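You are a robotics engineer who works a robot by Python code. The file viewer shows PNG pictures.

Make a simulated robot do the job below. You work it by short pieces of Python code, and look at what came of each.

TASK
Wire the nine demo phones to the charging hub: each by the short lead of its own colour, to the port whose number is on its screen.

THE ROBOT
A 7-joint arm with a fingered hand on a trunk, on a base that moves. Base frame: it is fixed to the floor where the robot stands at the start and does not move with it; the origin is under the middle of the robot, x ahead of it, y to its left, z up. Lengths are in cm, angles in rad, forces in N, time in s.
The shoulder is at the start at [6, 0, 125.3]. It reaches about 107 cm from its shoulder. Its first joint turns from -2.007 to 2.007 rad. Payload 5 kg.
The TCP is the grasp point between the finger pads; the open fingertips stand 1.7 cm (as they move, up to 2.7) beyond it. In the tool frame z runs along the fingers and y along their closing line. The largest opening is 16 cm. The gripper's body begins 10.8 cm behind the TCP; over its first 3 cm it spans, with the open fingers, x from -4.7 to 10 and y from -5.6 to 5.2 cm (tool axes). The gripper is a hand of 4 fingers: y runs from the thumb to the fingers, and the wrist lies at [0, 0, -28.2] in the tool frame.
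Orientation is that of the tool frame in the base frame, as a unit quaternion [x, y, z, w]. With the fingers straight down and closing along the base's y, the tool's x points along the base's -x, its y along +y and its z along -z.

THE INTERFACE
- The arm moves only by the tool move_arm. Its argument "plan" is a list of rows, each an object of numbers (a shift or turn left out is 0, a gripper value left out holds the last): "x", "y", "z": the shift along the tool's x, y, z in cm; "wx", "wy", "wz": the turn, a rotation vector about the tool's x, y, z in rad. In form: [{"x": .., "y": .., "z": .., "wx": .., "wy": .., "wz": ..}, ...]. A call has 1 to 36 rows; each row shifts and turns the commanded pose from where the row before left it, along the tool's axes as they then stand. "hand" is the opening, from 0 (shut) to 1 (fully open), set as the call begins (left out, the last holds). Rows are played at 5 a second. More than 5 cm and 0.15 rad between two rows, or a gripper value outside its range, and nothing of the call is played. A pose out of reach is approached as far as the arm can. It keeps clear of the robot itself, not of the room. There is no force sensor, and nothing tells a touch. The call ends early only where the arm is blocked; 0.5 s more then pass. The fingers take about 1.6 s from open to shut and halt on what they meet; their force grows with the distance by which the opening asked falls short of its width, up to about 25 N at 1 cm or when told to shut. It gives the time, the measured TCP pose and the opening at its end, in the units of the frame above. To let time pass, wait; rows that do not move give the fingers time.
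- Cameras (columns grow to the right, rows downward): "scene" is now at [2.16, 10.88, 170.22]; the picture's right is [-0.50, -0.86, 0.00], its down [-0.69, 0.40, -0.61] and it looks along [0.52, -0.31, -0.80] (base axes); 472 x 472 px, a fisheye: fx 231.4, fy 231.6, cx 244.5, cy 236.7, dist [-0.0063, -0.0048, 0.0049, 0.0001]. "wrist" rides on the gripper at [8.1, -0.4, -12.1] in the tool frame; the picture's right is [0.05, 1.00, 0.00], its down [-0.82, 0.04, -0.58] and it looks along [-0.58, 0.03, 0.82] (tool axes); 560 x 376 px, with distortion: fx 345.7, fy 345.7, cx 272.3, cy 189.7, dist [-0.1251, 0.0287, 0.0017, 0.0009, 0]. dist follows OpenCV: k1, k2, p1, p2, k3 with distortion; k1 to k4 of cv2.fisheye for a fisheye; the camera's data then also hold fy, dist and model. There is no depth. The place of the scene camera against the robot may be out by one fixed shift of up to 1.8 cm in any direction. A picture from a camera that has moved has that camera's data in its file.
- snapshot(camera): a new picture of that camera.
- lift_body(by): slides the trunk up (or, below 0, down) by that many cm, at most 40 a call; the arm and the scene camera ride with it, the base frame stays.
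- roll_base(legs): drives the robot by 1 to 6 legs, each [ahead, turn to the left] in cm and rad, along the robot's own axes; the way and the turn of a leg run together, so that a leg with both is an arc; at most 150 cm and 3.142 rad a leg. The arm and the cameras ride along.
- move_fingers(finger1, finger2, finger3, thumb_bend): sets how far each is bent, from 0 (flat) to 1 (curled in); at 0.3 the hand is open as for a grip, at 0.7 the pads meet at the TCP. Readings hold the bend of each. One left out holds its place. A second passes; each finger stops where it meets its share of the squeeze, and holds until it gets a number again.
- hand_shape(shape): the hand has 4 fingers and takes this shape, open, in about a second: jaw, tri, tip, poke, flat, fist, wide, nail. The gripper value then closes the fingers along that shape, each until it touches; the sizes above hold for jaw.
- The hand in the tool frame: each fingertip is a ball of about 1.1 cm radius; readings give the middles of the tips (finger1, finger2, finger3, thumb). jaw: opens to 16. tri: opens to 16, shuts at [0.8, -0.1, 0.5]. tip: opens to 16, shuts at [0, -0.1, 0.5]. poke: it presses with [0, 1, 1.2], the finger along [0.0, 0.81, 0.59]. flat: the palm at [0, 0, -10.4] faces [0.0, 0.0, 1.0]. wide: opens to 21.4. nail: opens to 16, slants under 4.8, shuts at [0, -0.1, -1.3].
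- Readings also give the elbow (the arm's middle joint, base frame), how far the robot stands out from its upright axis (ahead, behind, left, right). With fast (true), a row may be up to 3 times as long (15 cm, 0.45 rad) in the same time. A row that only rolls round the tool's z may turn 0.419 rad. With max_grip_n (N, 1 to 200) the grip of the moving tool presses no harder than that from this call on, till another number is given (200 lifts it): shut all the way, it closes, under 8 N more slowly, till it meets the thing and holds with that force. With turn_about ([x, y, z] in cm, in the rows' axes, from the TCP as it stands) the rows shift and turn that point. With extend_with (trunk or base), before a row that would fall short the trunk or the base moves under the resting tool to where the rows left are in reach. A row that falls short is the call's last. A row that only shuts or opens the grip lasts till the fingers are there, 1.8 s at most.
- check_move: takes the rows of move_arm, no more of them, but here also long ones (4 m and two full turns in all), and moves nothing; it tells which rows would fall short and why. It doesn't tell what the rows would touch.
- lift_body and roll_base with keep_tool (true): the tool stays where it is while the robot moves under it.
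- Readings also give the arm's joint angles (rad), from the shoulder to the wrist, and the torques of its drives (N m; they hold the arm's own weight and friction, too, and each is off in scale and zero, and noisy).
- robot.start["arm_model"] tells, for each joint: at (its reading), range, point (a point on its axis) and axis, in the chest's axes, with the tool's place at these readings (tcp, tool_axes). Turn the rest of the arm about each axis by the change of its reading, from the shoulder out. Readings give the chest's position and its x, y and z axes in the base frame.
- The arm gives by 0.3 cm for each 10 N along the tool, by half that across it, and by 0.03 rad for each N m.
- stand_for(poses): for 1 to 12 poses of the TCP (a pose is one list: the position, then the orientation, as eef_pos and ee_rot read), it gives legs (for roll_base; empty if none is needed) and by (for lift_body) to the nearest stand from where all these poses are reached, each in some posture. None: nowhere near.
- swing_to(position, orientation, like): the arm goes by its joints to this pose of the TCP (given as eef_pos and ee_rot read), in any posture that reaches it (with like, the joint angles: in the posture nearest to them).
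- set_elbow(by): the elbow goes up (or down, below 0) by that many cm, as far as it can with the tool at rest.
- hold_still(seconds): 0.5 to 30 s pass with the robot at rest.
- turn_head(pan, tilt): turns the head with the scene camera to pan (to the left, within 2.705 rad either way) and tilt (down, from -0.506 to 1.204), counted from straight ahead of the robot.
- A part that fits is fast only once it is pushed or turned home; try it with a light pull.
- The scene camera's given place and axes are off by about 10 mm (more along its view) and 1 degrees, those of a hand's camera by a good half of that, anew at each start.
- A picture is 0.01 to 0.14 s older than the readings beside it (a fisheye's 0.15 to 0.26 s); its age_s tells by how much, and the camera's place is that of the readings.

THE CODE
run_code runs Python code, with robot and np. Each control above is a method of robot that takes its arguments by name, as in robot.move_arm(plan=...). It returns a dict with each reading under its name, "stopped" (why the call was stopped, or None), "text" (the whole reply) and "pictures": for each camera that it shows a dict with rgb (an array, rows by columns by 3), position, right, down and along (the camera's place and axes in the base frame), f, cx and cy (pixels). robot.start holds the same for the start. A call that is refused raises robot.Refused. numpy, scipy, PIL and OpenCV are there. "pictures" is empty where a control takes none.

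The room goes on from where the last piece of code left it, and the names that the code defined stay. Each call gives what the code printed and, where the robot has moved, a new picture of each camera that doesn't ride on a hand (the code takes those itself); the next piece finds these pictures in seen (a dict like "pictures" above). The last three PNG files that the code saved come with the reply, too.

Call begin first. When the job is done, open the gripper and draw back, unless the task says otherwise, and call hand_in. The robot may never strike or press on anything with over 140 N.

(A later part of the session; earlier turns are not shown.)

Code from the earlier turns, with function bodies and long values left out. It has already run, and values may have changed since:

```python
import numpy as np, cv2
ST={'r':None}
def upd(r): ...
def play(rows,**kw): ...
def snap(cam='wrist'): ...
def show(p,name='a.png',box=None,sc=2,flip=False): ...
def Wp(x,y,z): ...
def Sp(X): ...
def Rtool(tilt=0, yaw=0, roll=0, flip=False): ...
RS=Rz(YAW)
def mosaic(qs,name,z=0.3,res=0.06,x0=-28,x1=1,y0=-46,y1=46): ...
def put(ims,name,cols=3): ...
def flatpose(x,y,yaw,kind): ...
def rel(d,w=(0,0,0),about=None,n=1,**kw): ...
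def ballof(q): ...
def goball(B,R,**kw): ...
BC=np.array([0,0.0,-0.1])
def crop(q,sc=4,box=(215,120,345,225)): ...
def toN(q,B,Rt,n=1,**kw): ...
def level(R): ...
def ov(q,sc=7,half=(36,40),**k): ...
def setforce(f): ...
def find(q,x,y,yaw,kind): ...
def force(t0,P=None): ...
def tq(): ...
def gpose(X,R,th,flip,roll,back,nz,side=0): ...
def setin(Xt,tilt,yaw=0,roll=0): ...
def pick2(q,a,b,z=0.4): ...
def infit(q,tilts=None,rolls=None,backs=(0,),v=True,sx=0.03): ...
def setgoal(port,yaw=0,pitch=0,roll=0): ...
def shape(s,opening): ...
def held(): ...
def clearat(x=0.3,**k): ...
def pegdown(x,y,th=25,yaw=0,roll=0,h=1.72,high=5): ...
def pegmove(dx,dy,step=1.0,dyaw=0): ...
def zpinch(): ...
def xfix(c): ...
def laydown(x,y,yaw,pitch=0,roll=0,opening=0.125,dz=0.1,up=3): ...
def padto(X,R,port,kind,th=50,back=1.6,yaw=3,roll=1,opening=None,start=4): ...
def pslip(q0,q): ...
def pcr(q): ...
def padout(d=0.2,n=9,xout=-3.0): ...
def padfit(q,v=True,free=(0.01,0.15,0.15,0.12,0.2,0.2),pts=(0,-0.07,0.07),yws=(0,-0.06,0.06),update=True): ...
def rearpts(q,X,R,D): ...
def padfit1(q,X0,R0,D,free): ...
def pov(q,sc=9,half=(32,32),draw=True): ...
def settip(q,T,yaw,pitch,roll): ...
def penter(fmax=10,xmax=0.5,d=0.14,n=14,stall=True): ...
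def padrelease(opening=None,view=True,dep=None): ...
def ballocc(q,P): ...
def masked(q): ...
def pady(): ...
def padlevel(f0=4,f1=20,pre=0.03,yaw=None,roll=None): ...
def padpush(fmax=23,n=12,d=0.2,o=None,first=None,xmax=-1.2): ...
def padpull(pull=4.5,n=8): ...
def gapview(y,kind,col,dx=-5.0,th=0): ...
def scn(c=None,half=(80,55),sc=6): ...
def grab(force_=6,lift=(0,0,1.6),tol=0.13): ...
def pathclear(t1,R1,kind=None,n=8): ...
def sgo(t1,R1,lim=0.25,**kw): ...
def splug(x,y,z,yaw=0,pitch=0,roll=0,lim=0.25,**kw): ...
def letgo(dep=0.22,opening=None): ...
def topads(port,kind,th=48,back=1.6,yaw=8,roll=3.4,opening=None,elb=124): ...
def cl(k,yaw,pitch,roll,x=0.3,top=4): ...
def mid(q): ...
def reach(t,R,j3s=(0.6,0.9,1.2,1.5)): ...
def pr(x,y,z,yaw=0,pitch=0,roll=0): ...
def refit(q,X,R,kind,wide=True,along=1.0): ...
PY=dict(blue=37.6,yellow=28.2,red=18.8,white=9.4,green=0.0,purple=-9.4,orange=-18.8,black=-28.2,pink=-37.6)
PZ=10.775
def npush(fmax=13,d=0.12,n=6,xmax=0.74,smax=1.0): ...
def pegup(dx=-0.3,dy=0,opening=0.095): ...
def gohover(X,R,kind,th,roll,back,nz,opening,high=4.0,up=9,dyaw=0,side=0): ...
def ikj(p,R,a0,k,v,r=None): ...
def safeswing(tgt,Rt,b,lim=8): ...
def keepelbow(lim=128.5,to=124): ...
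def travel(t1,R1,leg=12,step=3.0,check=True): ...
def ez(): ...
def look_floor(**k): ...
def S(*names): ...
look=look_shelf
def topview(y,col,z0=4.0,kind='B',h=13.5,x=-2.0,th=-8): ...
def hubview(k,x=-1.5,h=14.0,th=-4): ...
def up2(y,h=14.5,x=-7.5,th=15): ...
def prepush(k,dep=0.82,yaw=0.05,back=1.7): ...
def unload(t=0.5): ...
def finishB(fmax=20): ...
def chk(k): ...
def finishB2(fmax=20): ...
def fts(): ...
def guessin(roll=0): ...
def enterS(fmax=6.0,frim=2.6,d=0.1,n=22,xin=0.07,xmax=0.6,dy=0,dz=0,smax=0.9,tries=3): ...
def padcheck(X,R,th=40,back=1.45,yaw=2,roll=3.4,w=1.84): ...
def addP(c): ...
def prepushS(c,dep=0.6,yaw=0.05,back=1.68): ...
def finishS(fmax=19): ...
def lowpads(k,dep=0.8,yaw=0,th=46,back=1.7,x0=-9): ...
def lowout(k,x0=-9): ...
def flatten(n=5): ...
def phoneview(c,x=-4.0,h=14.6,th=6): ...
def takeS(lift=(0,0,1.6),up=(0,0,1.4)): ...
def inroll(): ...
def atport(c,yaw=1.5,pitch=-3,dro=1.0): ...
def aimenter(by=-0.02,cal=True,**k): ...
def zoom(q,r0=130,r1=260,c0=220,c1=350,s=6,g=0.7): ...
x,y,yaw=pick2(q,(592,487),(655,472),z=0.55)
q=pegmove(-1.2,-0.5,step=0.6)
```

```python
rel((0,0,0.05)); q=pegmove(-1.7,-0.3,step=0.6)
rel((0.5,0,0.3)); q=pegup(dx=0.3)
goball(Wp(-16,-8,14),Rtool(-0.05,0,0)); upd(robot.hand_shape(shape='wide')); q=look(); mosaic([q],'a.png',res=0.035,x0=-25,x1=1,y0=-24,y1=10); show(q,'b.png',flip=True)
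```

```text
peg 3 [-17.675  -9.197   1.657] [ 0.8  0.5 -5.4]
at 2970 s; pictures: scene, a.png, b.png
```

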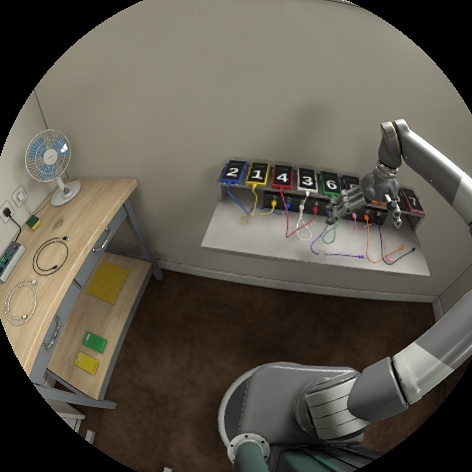

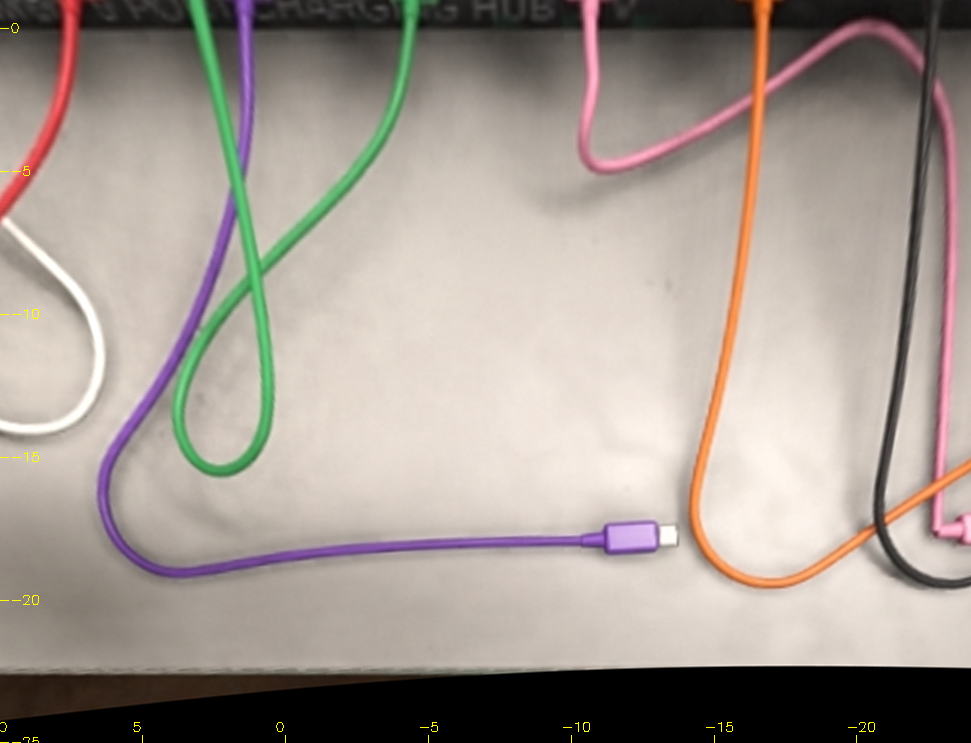

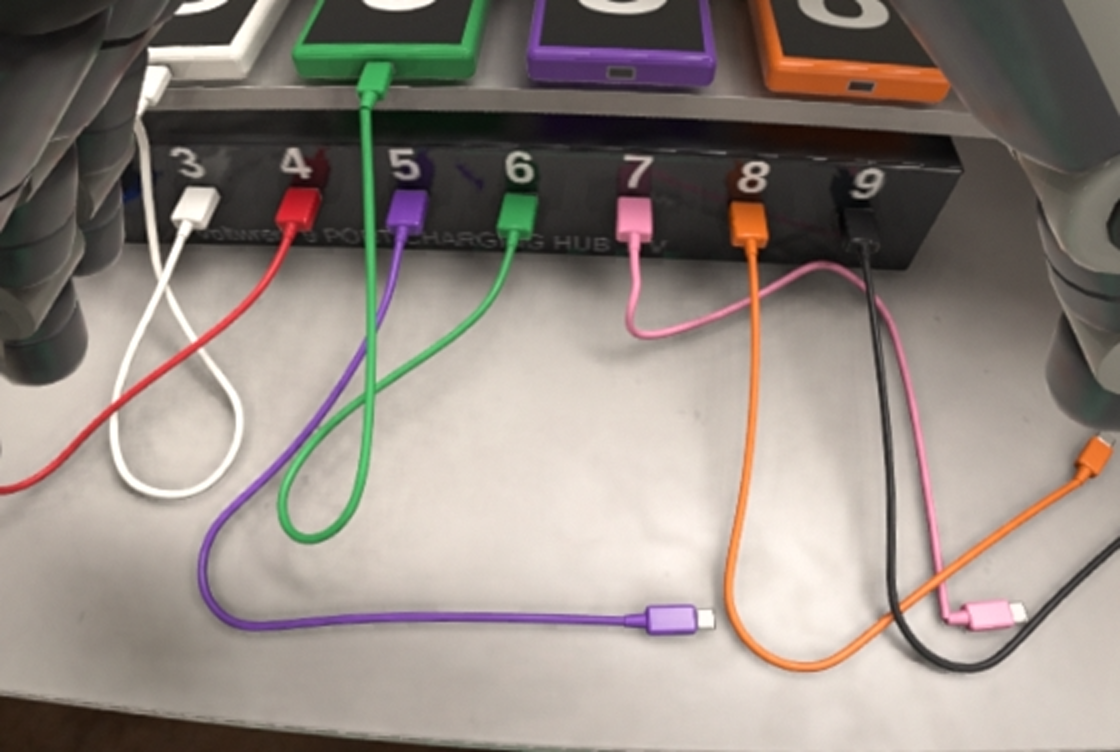

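```python
x,y,yaw=pick2(q,(648,618),(696,617),z=0.55); print(x,y,yaw)
X,R=find(q,x,y,yaw,'S')
shape('nail',0.09)
travel(*(lambda B,Rt:(B-Rt@BC,Rt))(Wp(-18.5,-11.7,14),Rtool(np.radians(8),np.radians(-80),np.radians(2))),step=2.5)
print(ST['r']['joint angles'], Sp(np.array(ST['r']['elbow'])) if 'elbow' in ST['r'] else None)
q=look(); show(q,'b.png',flip=True)
ST['G']=dict(kind='S',dyaw=8); B,Rt=gpose(X,R,8,False,2,1.35,0.2); print(Sp(B),[Sp(B-Rt@BC+Rt@np.array(f)) for f in ST['r']['fingertips']])
```

```text
-17.740652668411816 -12.986311053188794 -86.80173241873008
found pos [-17.769 -12.994   0.33 ] yaw -83.1 pitch(down+) 14.3 roll 0.6 3.28
[1.344, 0.836, 1.735, 1.808, -1.559, 1.876, -0.236] [-55.32  -25.455  40.571]
[-17.931 -11.654   0.2  ] [array([-6.701, -5.404,  1.586]), array([-16.369, -11.021,   1.32 ]), array([ -5.267, -11.142,   2.404]), array([-19.965, -12.041,   1.471])]
at 2978 s; pictures: scene, b.png
```

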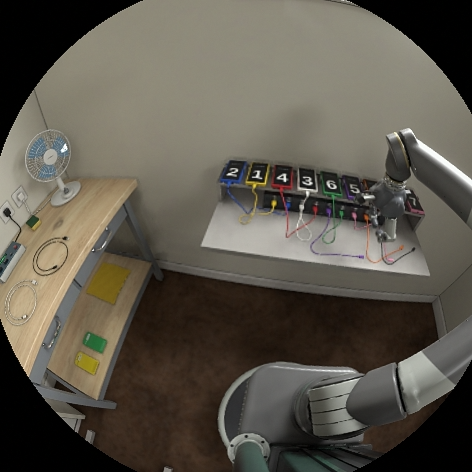

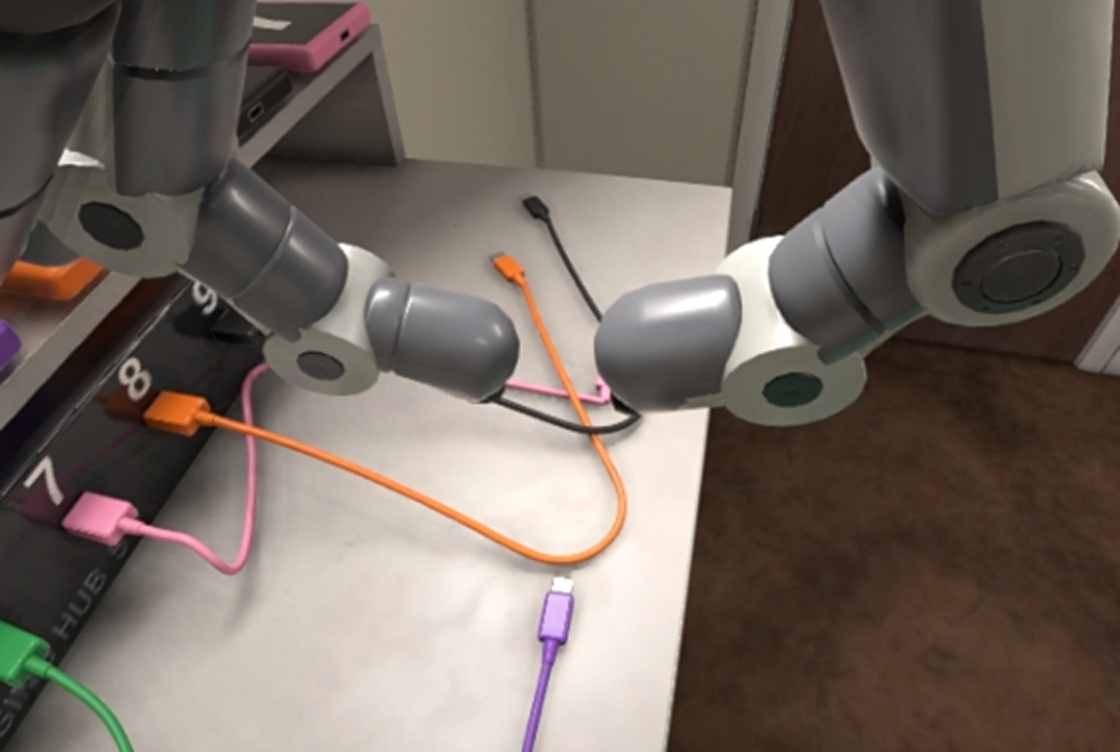

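```python
x,y,yaw=pick2(q,(554,636),(561,594),z=0.55); print(x,y,yaw)
X,R=find(q,x,y,yaw,'S')
X,R=flatpose(Sp(X)[0],Sp(X)[1],np.radians(-87),'S')
for dy_ in (0,2,4):
    ST['G']=dict(kind='S',dyaw=dy_); B,Rt=gpose(X,R,8,False,2,1.35,0.2); print(dy_,Sp(B),[Sp(B-Rt@BC+Rt@np.array(f)) for f in ST['r']['fingertips']][::2])
```

```text
-17.805299026037616 -12.979235751402918 -85.73757471445836
found pos [-17.745 -13.049   0.31 ] yaw -85.4 pitch(down+) 7.0 roll -0.0 3.26
0 [-17.815 -11.701   0.2  ] [array([-5.538, -7.9  ,  1.586]), array([ -5.317, -13.81 ,   2.404])]
2 [-17.815 -11.701   0.2  ] [array([-5.678, -7.474,  1.586]), array([ -5.251, -13.372,   2.404])]
4 [-17.815 -11.701   0.2  ] [array([-5.833, -7.053,  1.586]), array([ -5.201, -12.933,   2.404])]
at 2978 s; pictures: none, as the robot has not moved
```

```python
X,R=gohover(X,R,'S',8,2.0,1.35,0.19,0.09,dyaw=1)
```

```text
[[(0.49, 'f1', 'shelf'), (0.74, 'th', 'shelf')], [(2.24, 'f3', 'H8r'), (2.36, 'f1', 'H6r')]]
[1.299, 0.895, 1.665, 1.857, -1.607, 1.813, -0.054]
far  pos [-17.828 -13.095   0.309] yaw -86.6 pitch(down+) 4.2 roll 0.0 5.57
near pos [-17.806 -13.199   0.297] yaw -87.2 pitch(down+) 3.3 roll -0.1 6.14
hover lm 0 N [-17.99  -11.788   1.244] tq [-18.06, 10.42, -6.45, -0.24, -0.11, -0.1] f2 [1.71, -1.18] th [-2.02, -1.45] idle [12.5, -1.48] [12.44, -1.47] w 1.44
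at 2981 s; pictures: scene, a.png, b.png
```

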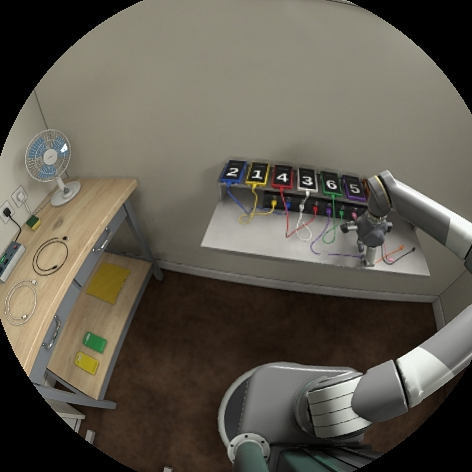

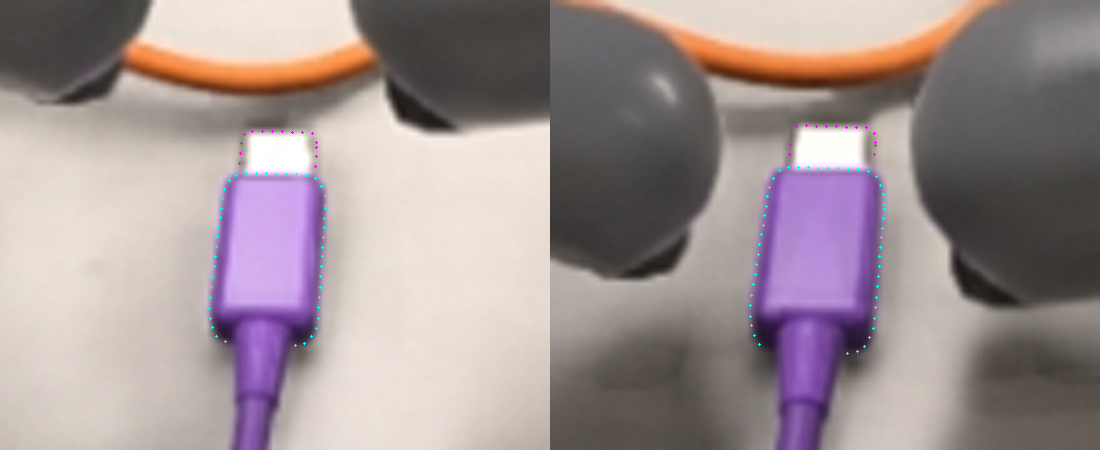

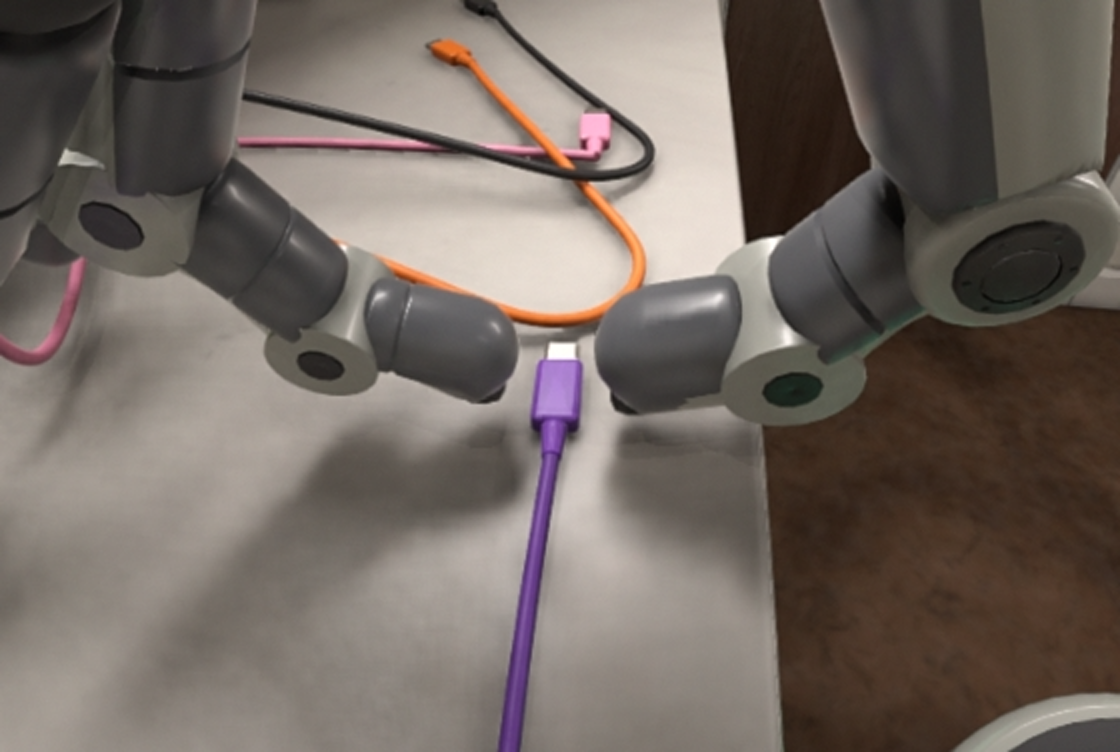

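```python
def lowtouch(start=0.45,zmin=-0.05,f=-2.0,d=0.09):
    G=ST['G']; gp=lambda nz:gpose(G['X'],G['R'],G['th'],G['flip'],G['roll'],G['back'],nz,G['side'])
    B,Rt=gp(start+0.15); toN(ST['q'],B,Rt,n=2); q=look()
    X,R,D,e=refit(q,G['X'],G['R'],G['kind'],False,along=0.25)
    if np.linalg.norm(X-G['X'])<0.45: G['X'],G['R']=X,R
    B,Rt=gp(start); rel((B-ballof(q)[0])@RS*[0.8,0.8,1]); q=look(); t0=ST['t0']=tq()
    for i in range(8):
        X,R,D,e=refit(q,G['X'],G['R'],G['kind'],False,along=0.25)
        if np.linalg.norm(X-G['X'])<0.45: G['X'],G['R']=X,R
        B,Rt=gp(start); dw=(B-ballof(q)[0])@RS; dd=np.clip(dw[:2]*0.5,-0.08,0.08)*(abs(dw[:2])>0.07)
        rel((dd[0],dd[1],-d)); q=look(); F=force(t0); N=Sp(ballof(q)[0]); print(' low lm',q['nlm'],'N',N,'err',(level(G['R']).T@(B-ballof(q)[0])).round(2),'F',F.round(1),'plug z %.2f'%Sp(X)[2])
        if F[2]<f or N[2]<zmin: break
    put([crop(q)],'a.png'); return q,F
q,F=lowtouch()
```

```text
low lm 0 N [-17.871 -11.911   0.329] err [-0.06 -0.03  0.12] F [ 0.5  0.1 -0.7] plug z 0.28
 low lm 0 N [-17.867 -11.9     0.329] err [-0.08 -0.02  0.12] F [ 0.1 -0.  -0. ] plug z 0.27
 low lm 0 N [-17.856 -12.02    0.14 ] err [-0.18 -0.02  0.31] F [ 0.4  0.1 -0.9] plug z 0.26
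 low lm 0 N [-18.046 -12.064   0.01 ] err [-0.1   0.23  0.44] F [ 0.3 -0.  -0.7] plug z 0.24
 low lm 0 N [-17.837 -11.993  -0.006] err [-0.02 -0.08  0.46] F [ 0.8  0.5 -2.3] plug z 0.23
at 2984 s; pictures: scene, a.png
```

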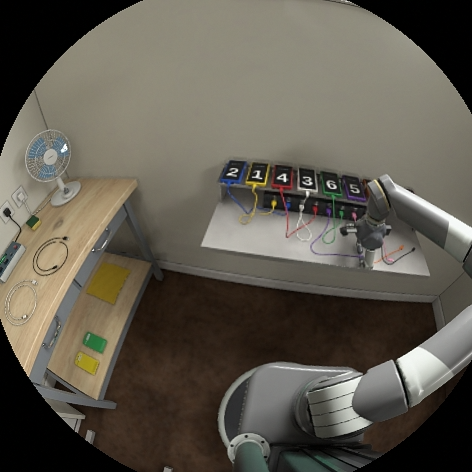

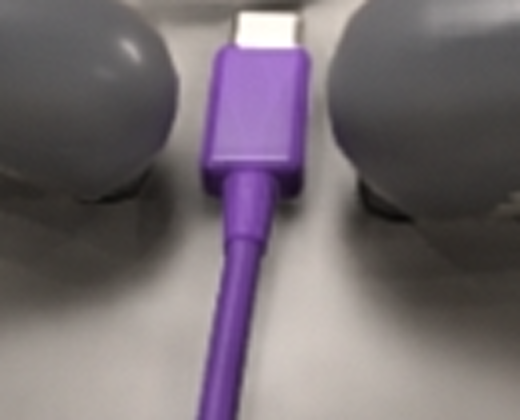

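```python
def closeS(up=0.1,force_=6,lift=(0,0,1.6),up2_=(0,0,1.4),fs=(10,14,16)):
    G=ST['G']
    if up: rel((0,0,up))
    q0=look(); print('N',Sp(ballof(q0)[0]),force(ST['t0']).round(1))
    play([{}],hand=0.0,max_grip_n=force_); q1=snap(); w1=ST['r']['gripper_width']; print(fts(),force(ST['t0']).round(1))
    rel(lift,n=2); q2=look(); print('width',w1,ST['r']['gripper_width'],'held',held(),fts())
    G['q']=(q0,q1,q2); put([crop(q) for q in (q0,q1,q2)],'c.png'); show(q2,'b.png',flip=True)
    if held():
        rel(up2_,n=2)
        for f in fs: setforce(f)
        flatten(); guessin(1); q=look(); print(fts()); infit(q); infit(q); print('zp',zpinch())
        put([ov(q,sc=9,half=(30,32)),ov(q,sc=9,half=(30,32),draw=False)],'a.png'); show(q,'b.png',flip=True); return q
q=closeS()
```

```text
N [-17.814 -11.862  -0.023] [ 0.2 -0.  -0.4]
f2 [1.11, -1.16] th [-1.54, -1.42] gap 0.35 [-0.2 -0.2 -3.4]
width 0.51 0.43 held True f2 [1.11, -1.16] th [-1.54, -1.42] gap 0.35
f2 [1.11, -1.16] th [-1.48, -1.37] gap 0.29
  infit in tool [-1.441 -0.098  0.103] tilt 10.2 yaw -2.1 roll -3.3 4.22 reg 0.86
  infit in tool [-1.44  -0.098  0.101] tilt 10.2 yaw -2.0 roll -3.7 4.32 reg 0.87
zp -0.1573457347746033
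at 2991 s; pictures: scene, c.png, a.png, b.png
```

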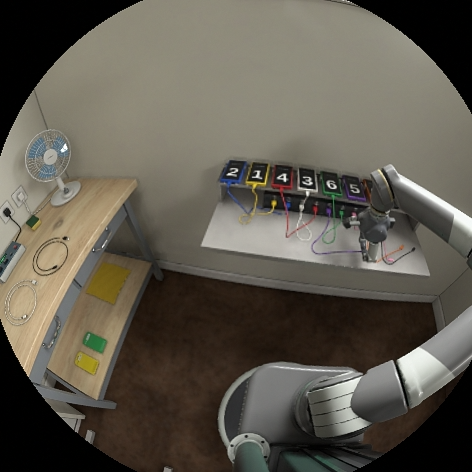

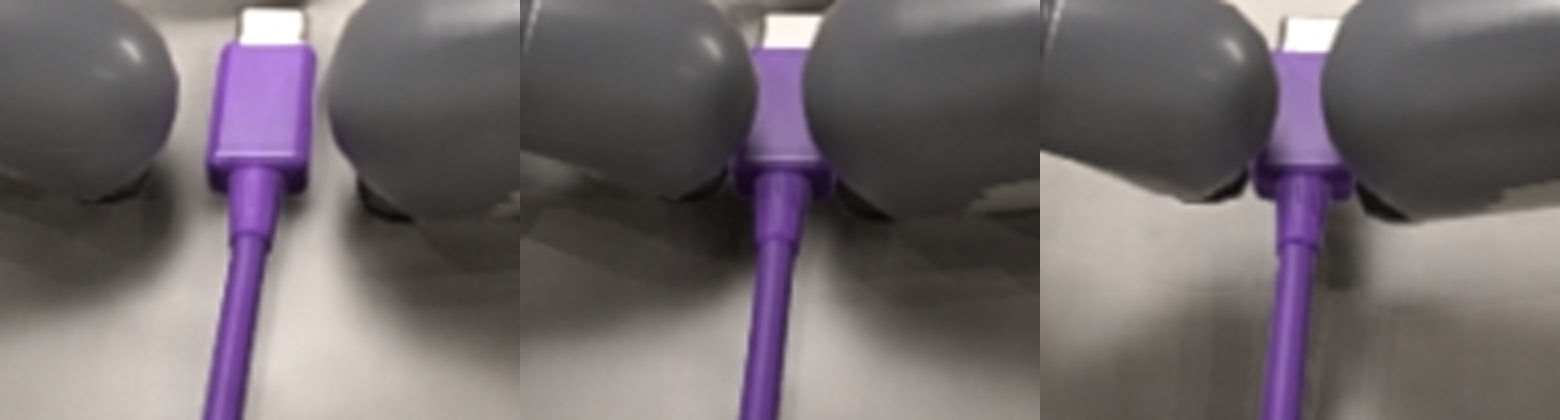

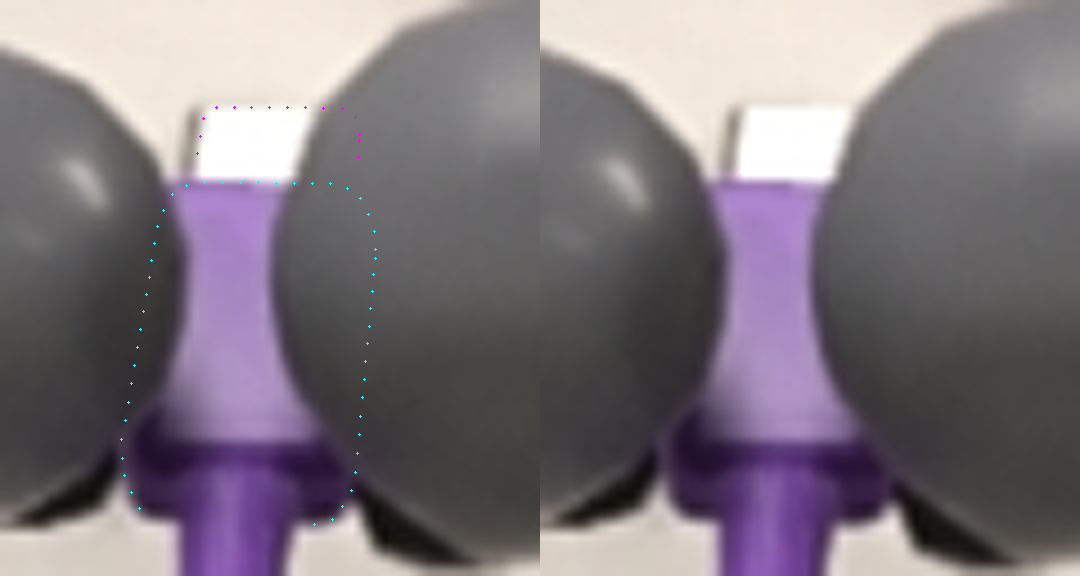

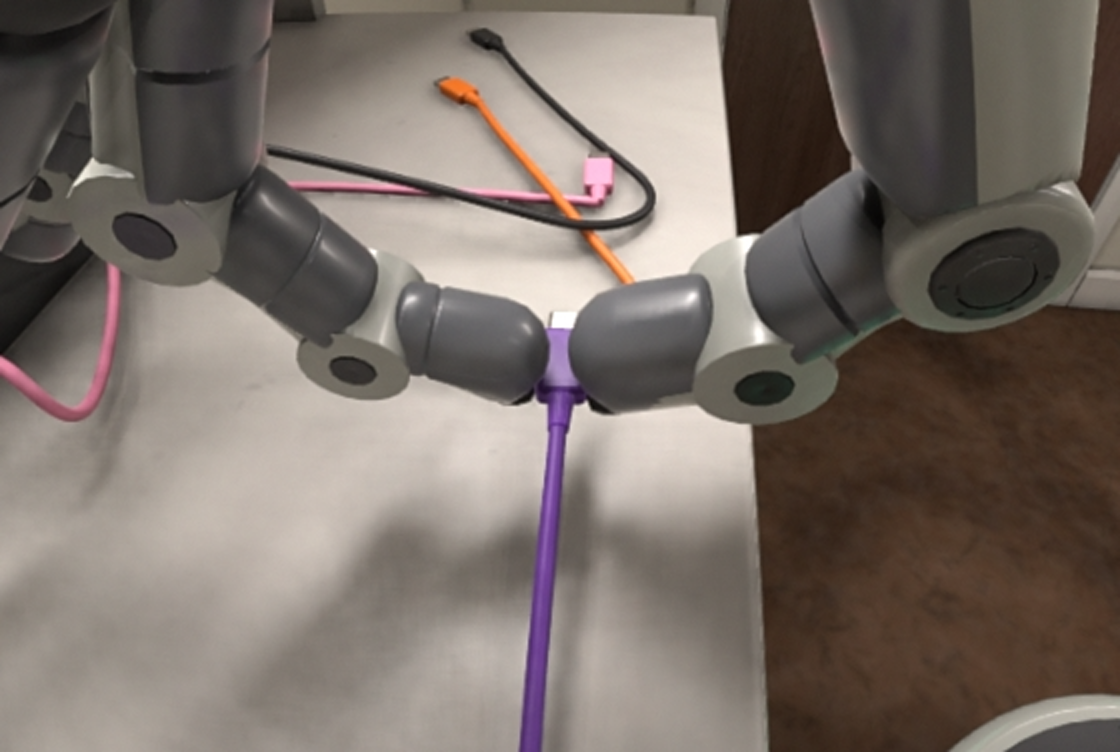

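```python
splug(-18,-12.5,9,-86,-2,0); splug(-16.5,-11,15,-80,-3,0)
travel(*pr(-12,-9.4,16,0,-3,0),step=2.5); q=look(); print(fts(),ST['r']['joint angles'],Sp(np.array(ST['r']['elbow']))); show(q,'c.png',flip=True)
splug(-5.5,PY['purple'],13.5,1,-3,0); q=atport('purple',dro=3.5)
```

```text
f2 [1.11, -1.16] th [-1.48, -1.37] gap 0.29 [1.342, 0.97, 1.82, 1.749, -1.52, 1.731, -1.597] [-54.945 -28.452  36.991]
roll -0.2 [(0.79, 'f3', 'phones'), (0.94, 'thtip', 'phones'), (1.01, 'th', 'phones'), (1.21, 'f2tip', 'phones')]
  infit in tool [-1.437 -0.077  0.103] tilt 8.7 yaw -1.5 roll -2.0 4.53 reg 0.93
7 pos [-3.28  -9.258 11.032] yaw 2.0 pitch(down+) -4.8 roll 1.3 f2 [1.11, -1.16] th [-1.48, -1.37] gap 0.29 2.78 [1.105, 1.051, 1.632, 1.55, -1.606, 1.674, -1.641]
at 2998 s; pictures: scene, c.png, a.png, b.png
```

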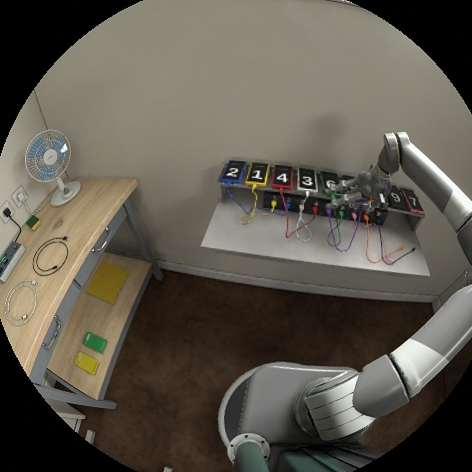

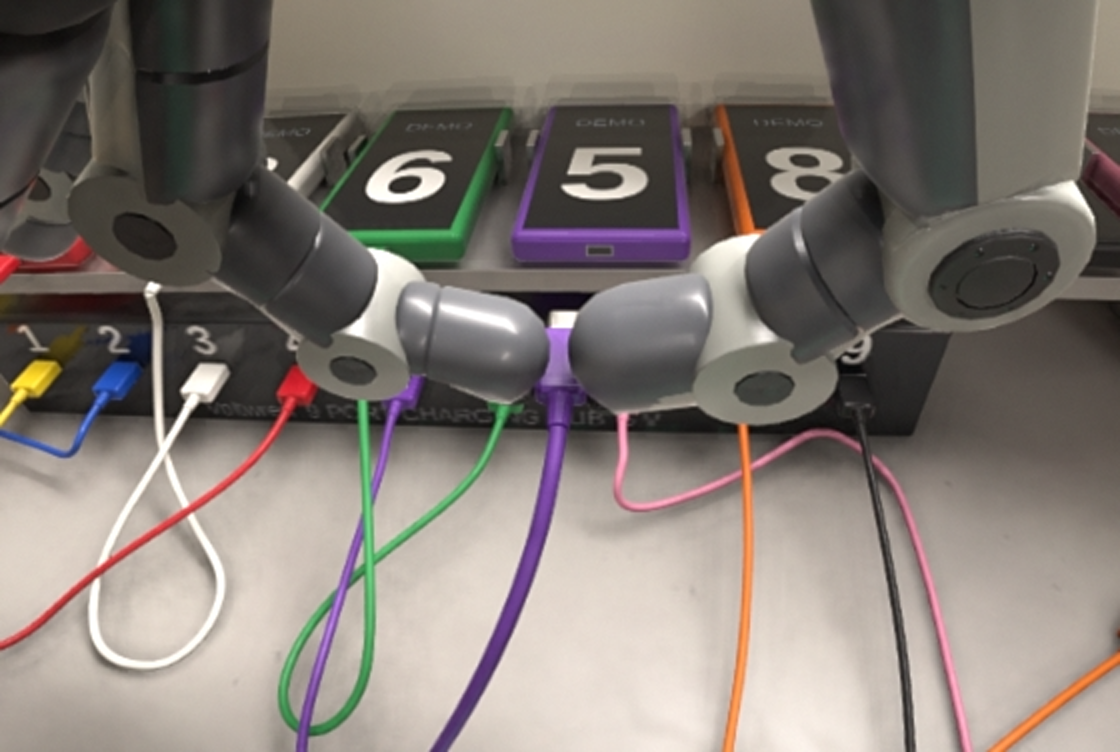

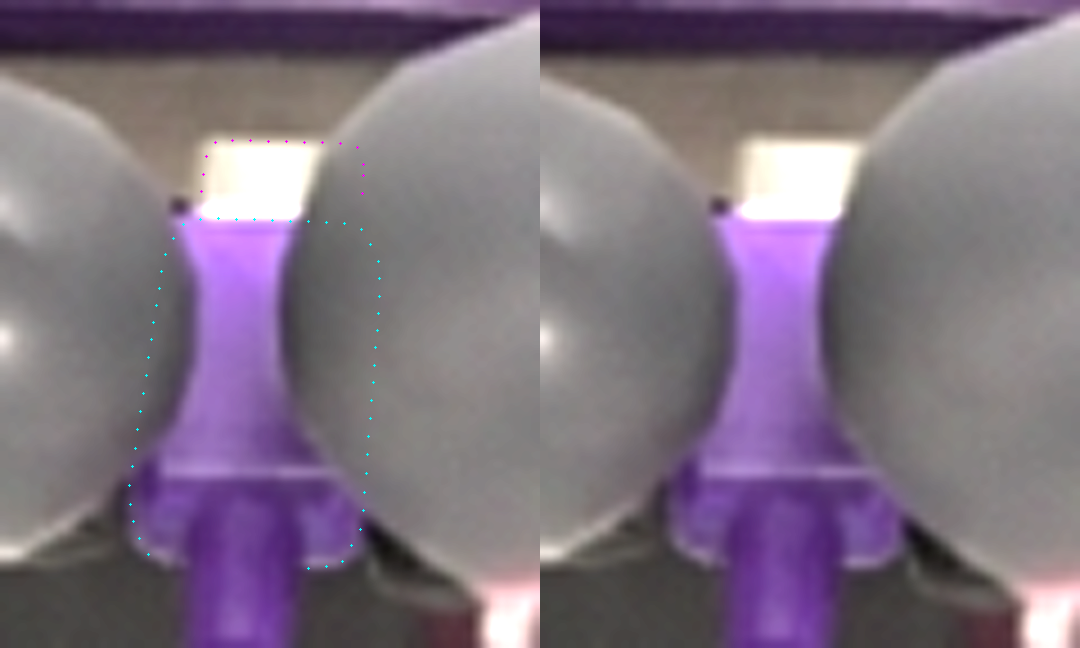

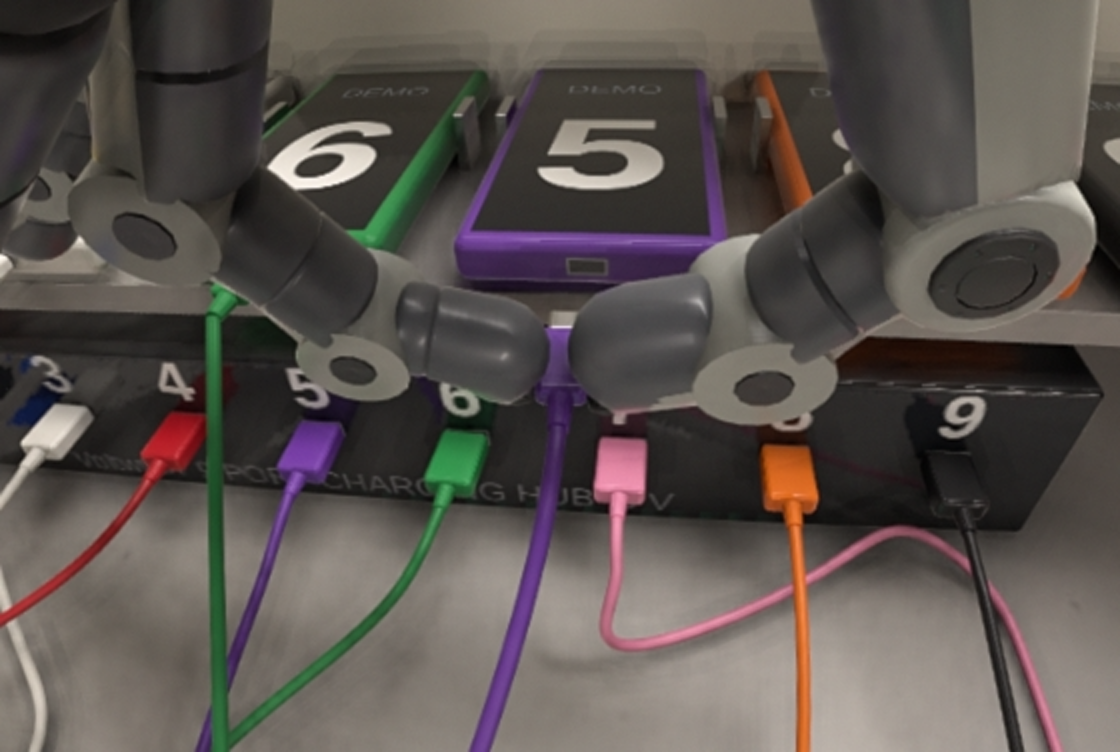

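```python
setin([-1.438,-0.08,0.103],9.5,-1.2,-2.6); setgoal((PY['purple'],PZ),1.0,-3,0.3); print(clearat(0.25)[:4]); r_=aimenter(); print(r_)
```

```text
[(0.66, 'f3', 'phones'), (0.96, 'thtip', 'phones'), (1.09, 'th', 'phones'), (1.17, 'f2tip', 'phones')]
 touch lm 11 tip [ -0.335 -10.367  10.788] corner -0.321 F [ 0.2 -0.2  0.2] f3 1.03
 touch lm 10 tip [ -0.158 -10.324  10.837] corner -0.143 F [ 0.5 -0.2 -0.2] f3 1.05
 touch lm 10 tip [ -0.051 -10.315  10.823] corner -0.037 F [ 0.  -0.  -0.3] f3 1.02
 touch lm 10 tip [  0.112 -10.406  10.789] corner 0.126 F [ 0.   0.2 -0.2] f3 0.98
 touch lm 10 tip [  0.161 -10.39   10.797] corner 0.175 F [ 1.6  0.2 -0.2] f3 0.99
 touch lm 10 tip [  0.158 -10.318  10.79 ] corner 0.172 F [3.  0.7 0.5] f3 0.98
  xfix in tool [-1.298 -0.087 -0.064] tilt 9.5 yaw -1.2 roll -2.6 zp -0.28
  servo 0 lm 7 tip [-0.943 -9.28  10.674] rot [-0.2  0.   0.2]
  servo 1 lm 11 tip [-0.275 -9.573 10.892] rot [-0.3 -0.   0.1]
  servo 2 lm 10 tip [-0.332 -9.319 10.767] rot [-0.2 -0.1  0.2]
  servo 3 lm 10 tip [-0.263 -9.414 10.787] rot [-0.3 -0.   0.2]
 enter lm 10 tip [-0.2   -9.413 10.869] F [-0.3  0.2  0.8] slip [0. 0. 1.] f3 0.92 gap 0.29
 enter lm 10 tip [-0.156 -9.531 10.746] F [0.1 0.2 0.4] slip [-0. -0.  1.] f3 0.8 gap 0.29
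 enter lm 10 tip [-0.012 -9.434 10.742] F [-0.2  0.4  2.5] slip [-0.  0.  1.] f3 0.78 gap 0.29
 enter lm 10 tip [ 0.049 -9.439 10.788] F [2.1 0.4 3.1] slip [-0.  -0.1  1. ] f3 0.84 gap 0.29
 enter lm 10 tip [ 0.095 -9.443 10.826] F [2.7 0.4 3. ] slip [-0.  -0.1  0.9] f3 0.88 gap 0.29
 enter lm 10 tip [ 0.143 -9.433 10.819] F [5.7 0.5 2. ] slip [-0.  -0.2  1. ] f3 0.87 gap 0.29
 enter lm 10 tip [ 0.159 -9.435 10.819] F [6.9 0.7 1.1] slip [-0.  -0.2  1. ] f3 0.87 gap 0.29
in
in
at 3010 s; pictures: scene, a.png, b.png
```

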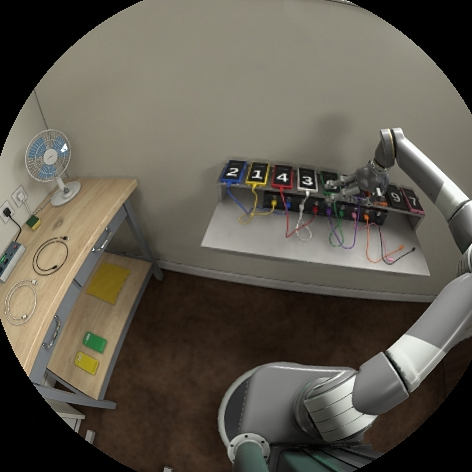

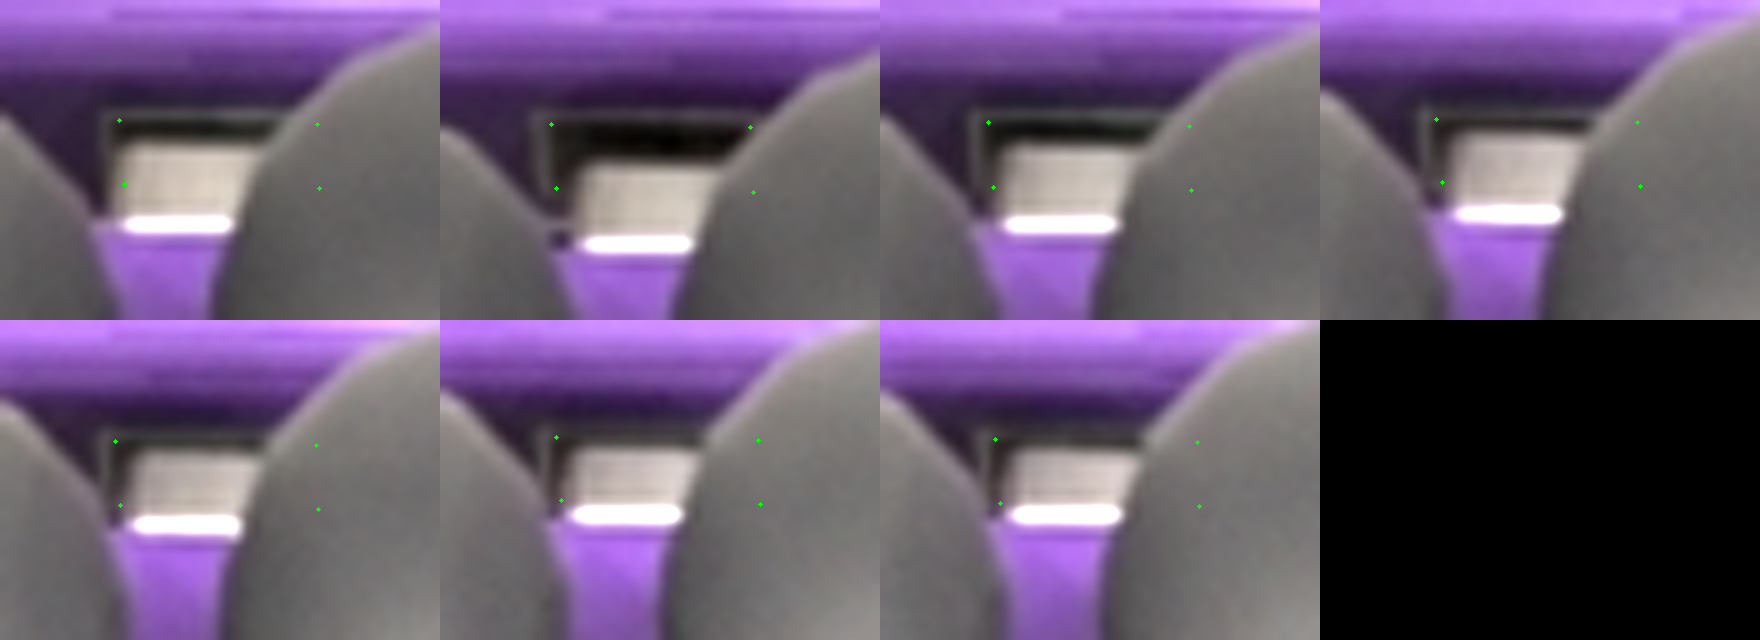

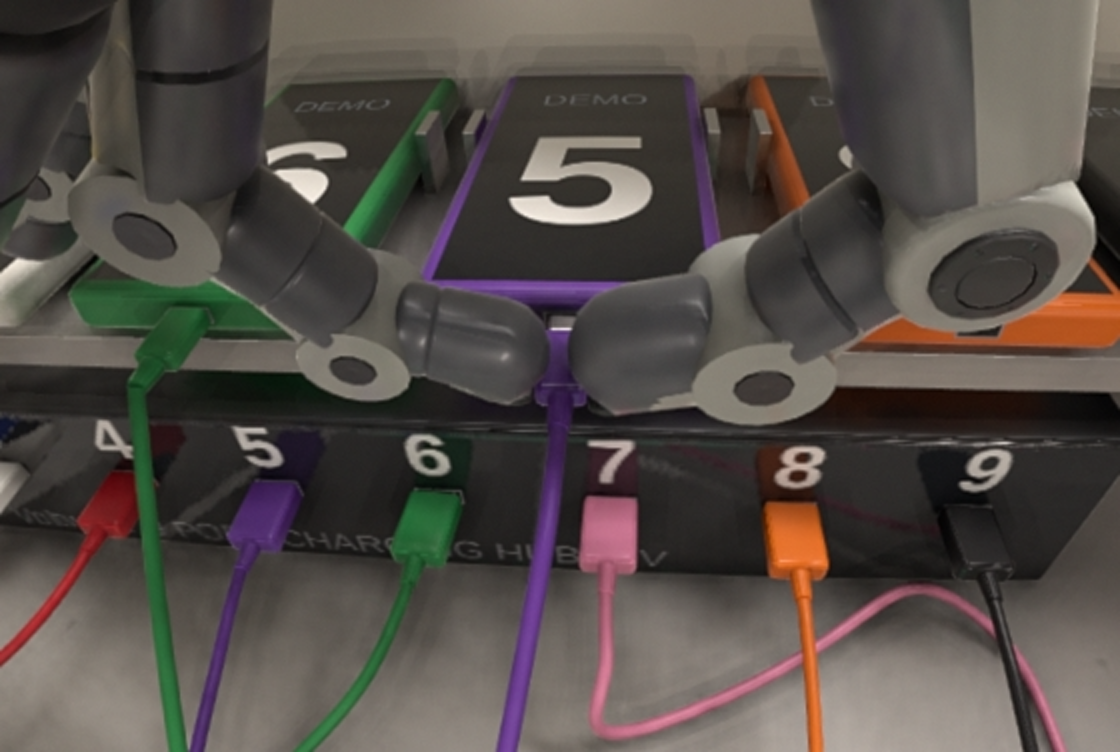

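```python
X,R=letgo(0.18); print(padcheck(X,R,back=1.62))
```

```text
hang depth 0.19 pos [-0.507 -9.271 10.624] yaw -8.8 pitch(down+) -14.7 roll 0.9 3.64
[[(0.85, 'thtip', 'phones'), (1.01, 'f2tip', 'phones')], [(1.61, 'thtip', 'phones'), (1.78, 'f2tip', 'phones')], [(3.72, 'thtip', 'phones'), (3.92, 'f2tip', 'phones')]]
at 3013 s; pictures: scene, a.png, b.png
```

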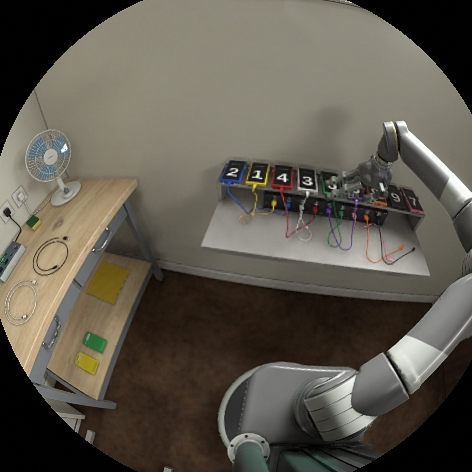

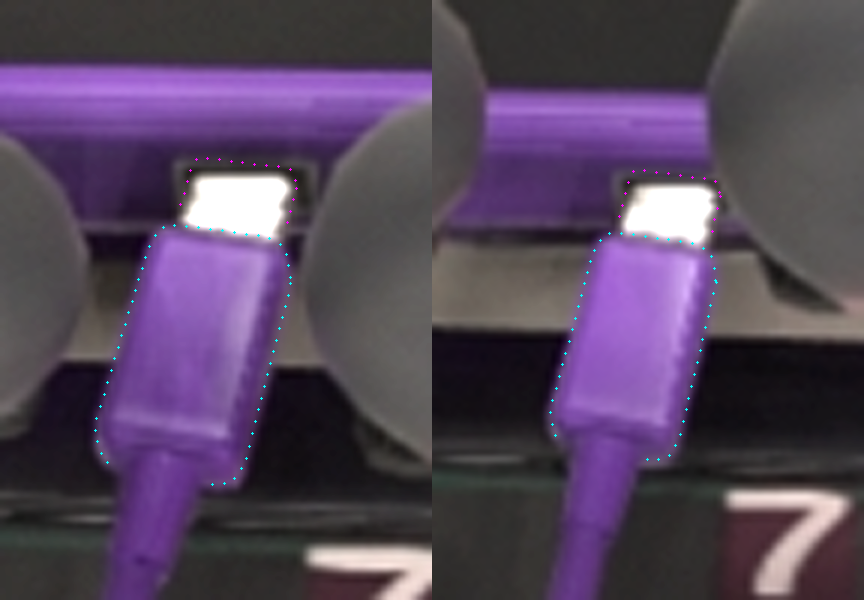

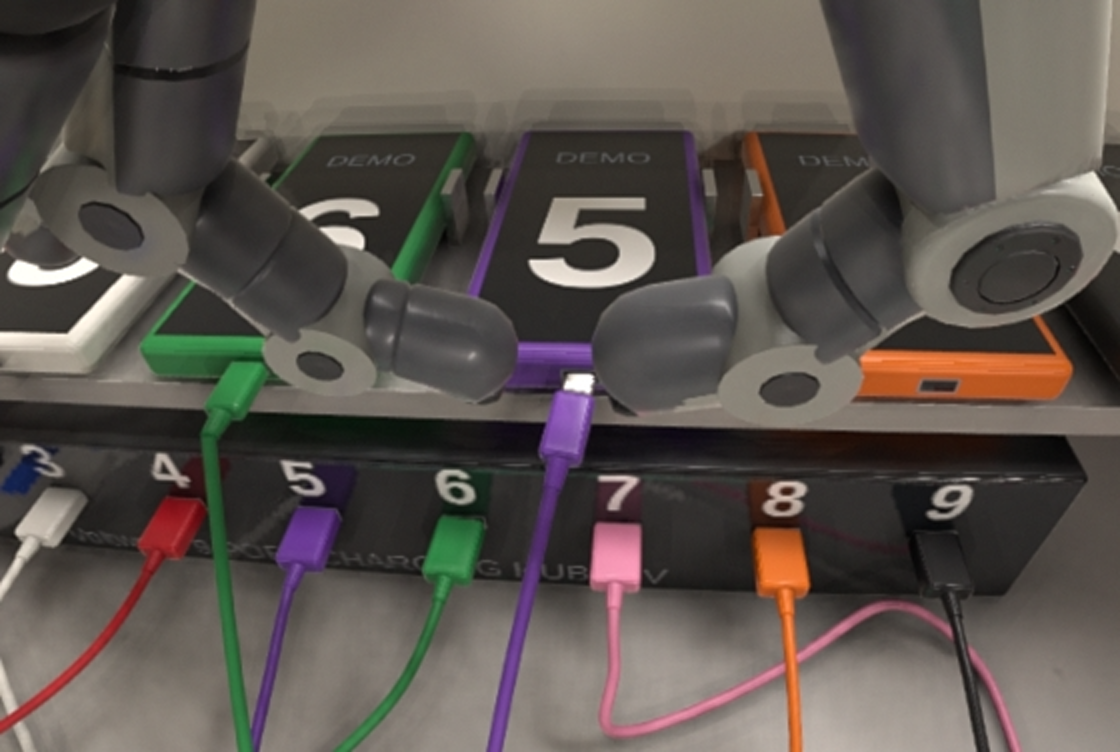

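```python
topads((PY['purple'],PZ),'S',th=40,back=1.62,yaw=2,roll=3.4,elb=126)
```

```text
hang depth 0.18 pos [-0.502 -9.271 10.588] yaw -10.0 pitch(down+) -17.1 roll 0.6 3.31
[(0.82, 'thtip', 'phones'), (0.98, 'f2tip', 'phones'), (1.48, 'thtip', 'upper'), (1.66, 'f2tip', 'upper')]
pads at [-2.073 -9.03  10.065] err [0.05 0.   0.05] lm 15 F [ 0.8 -0.  -0.5] [1.367, 0.913, 1.588, 1.941, -1.569, 0.871, -1.073]
at 3022 s; pictures: scene, a.png, b.png
```

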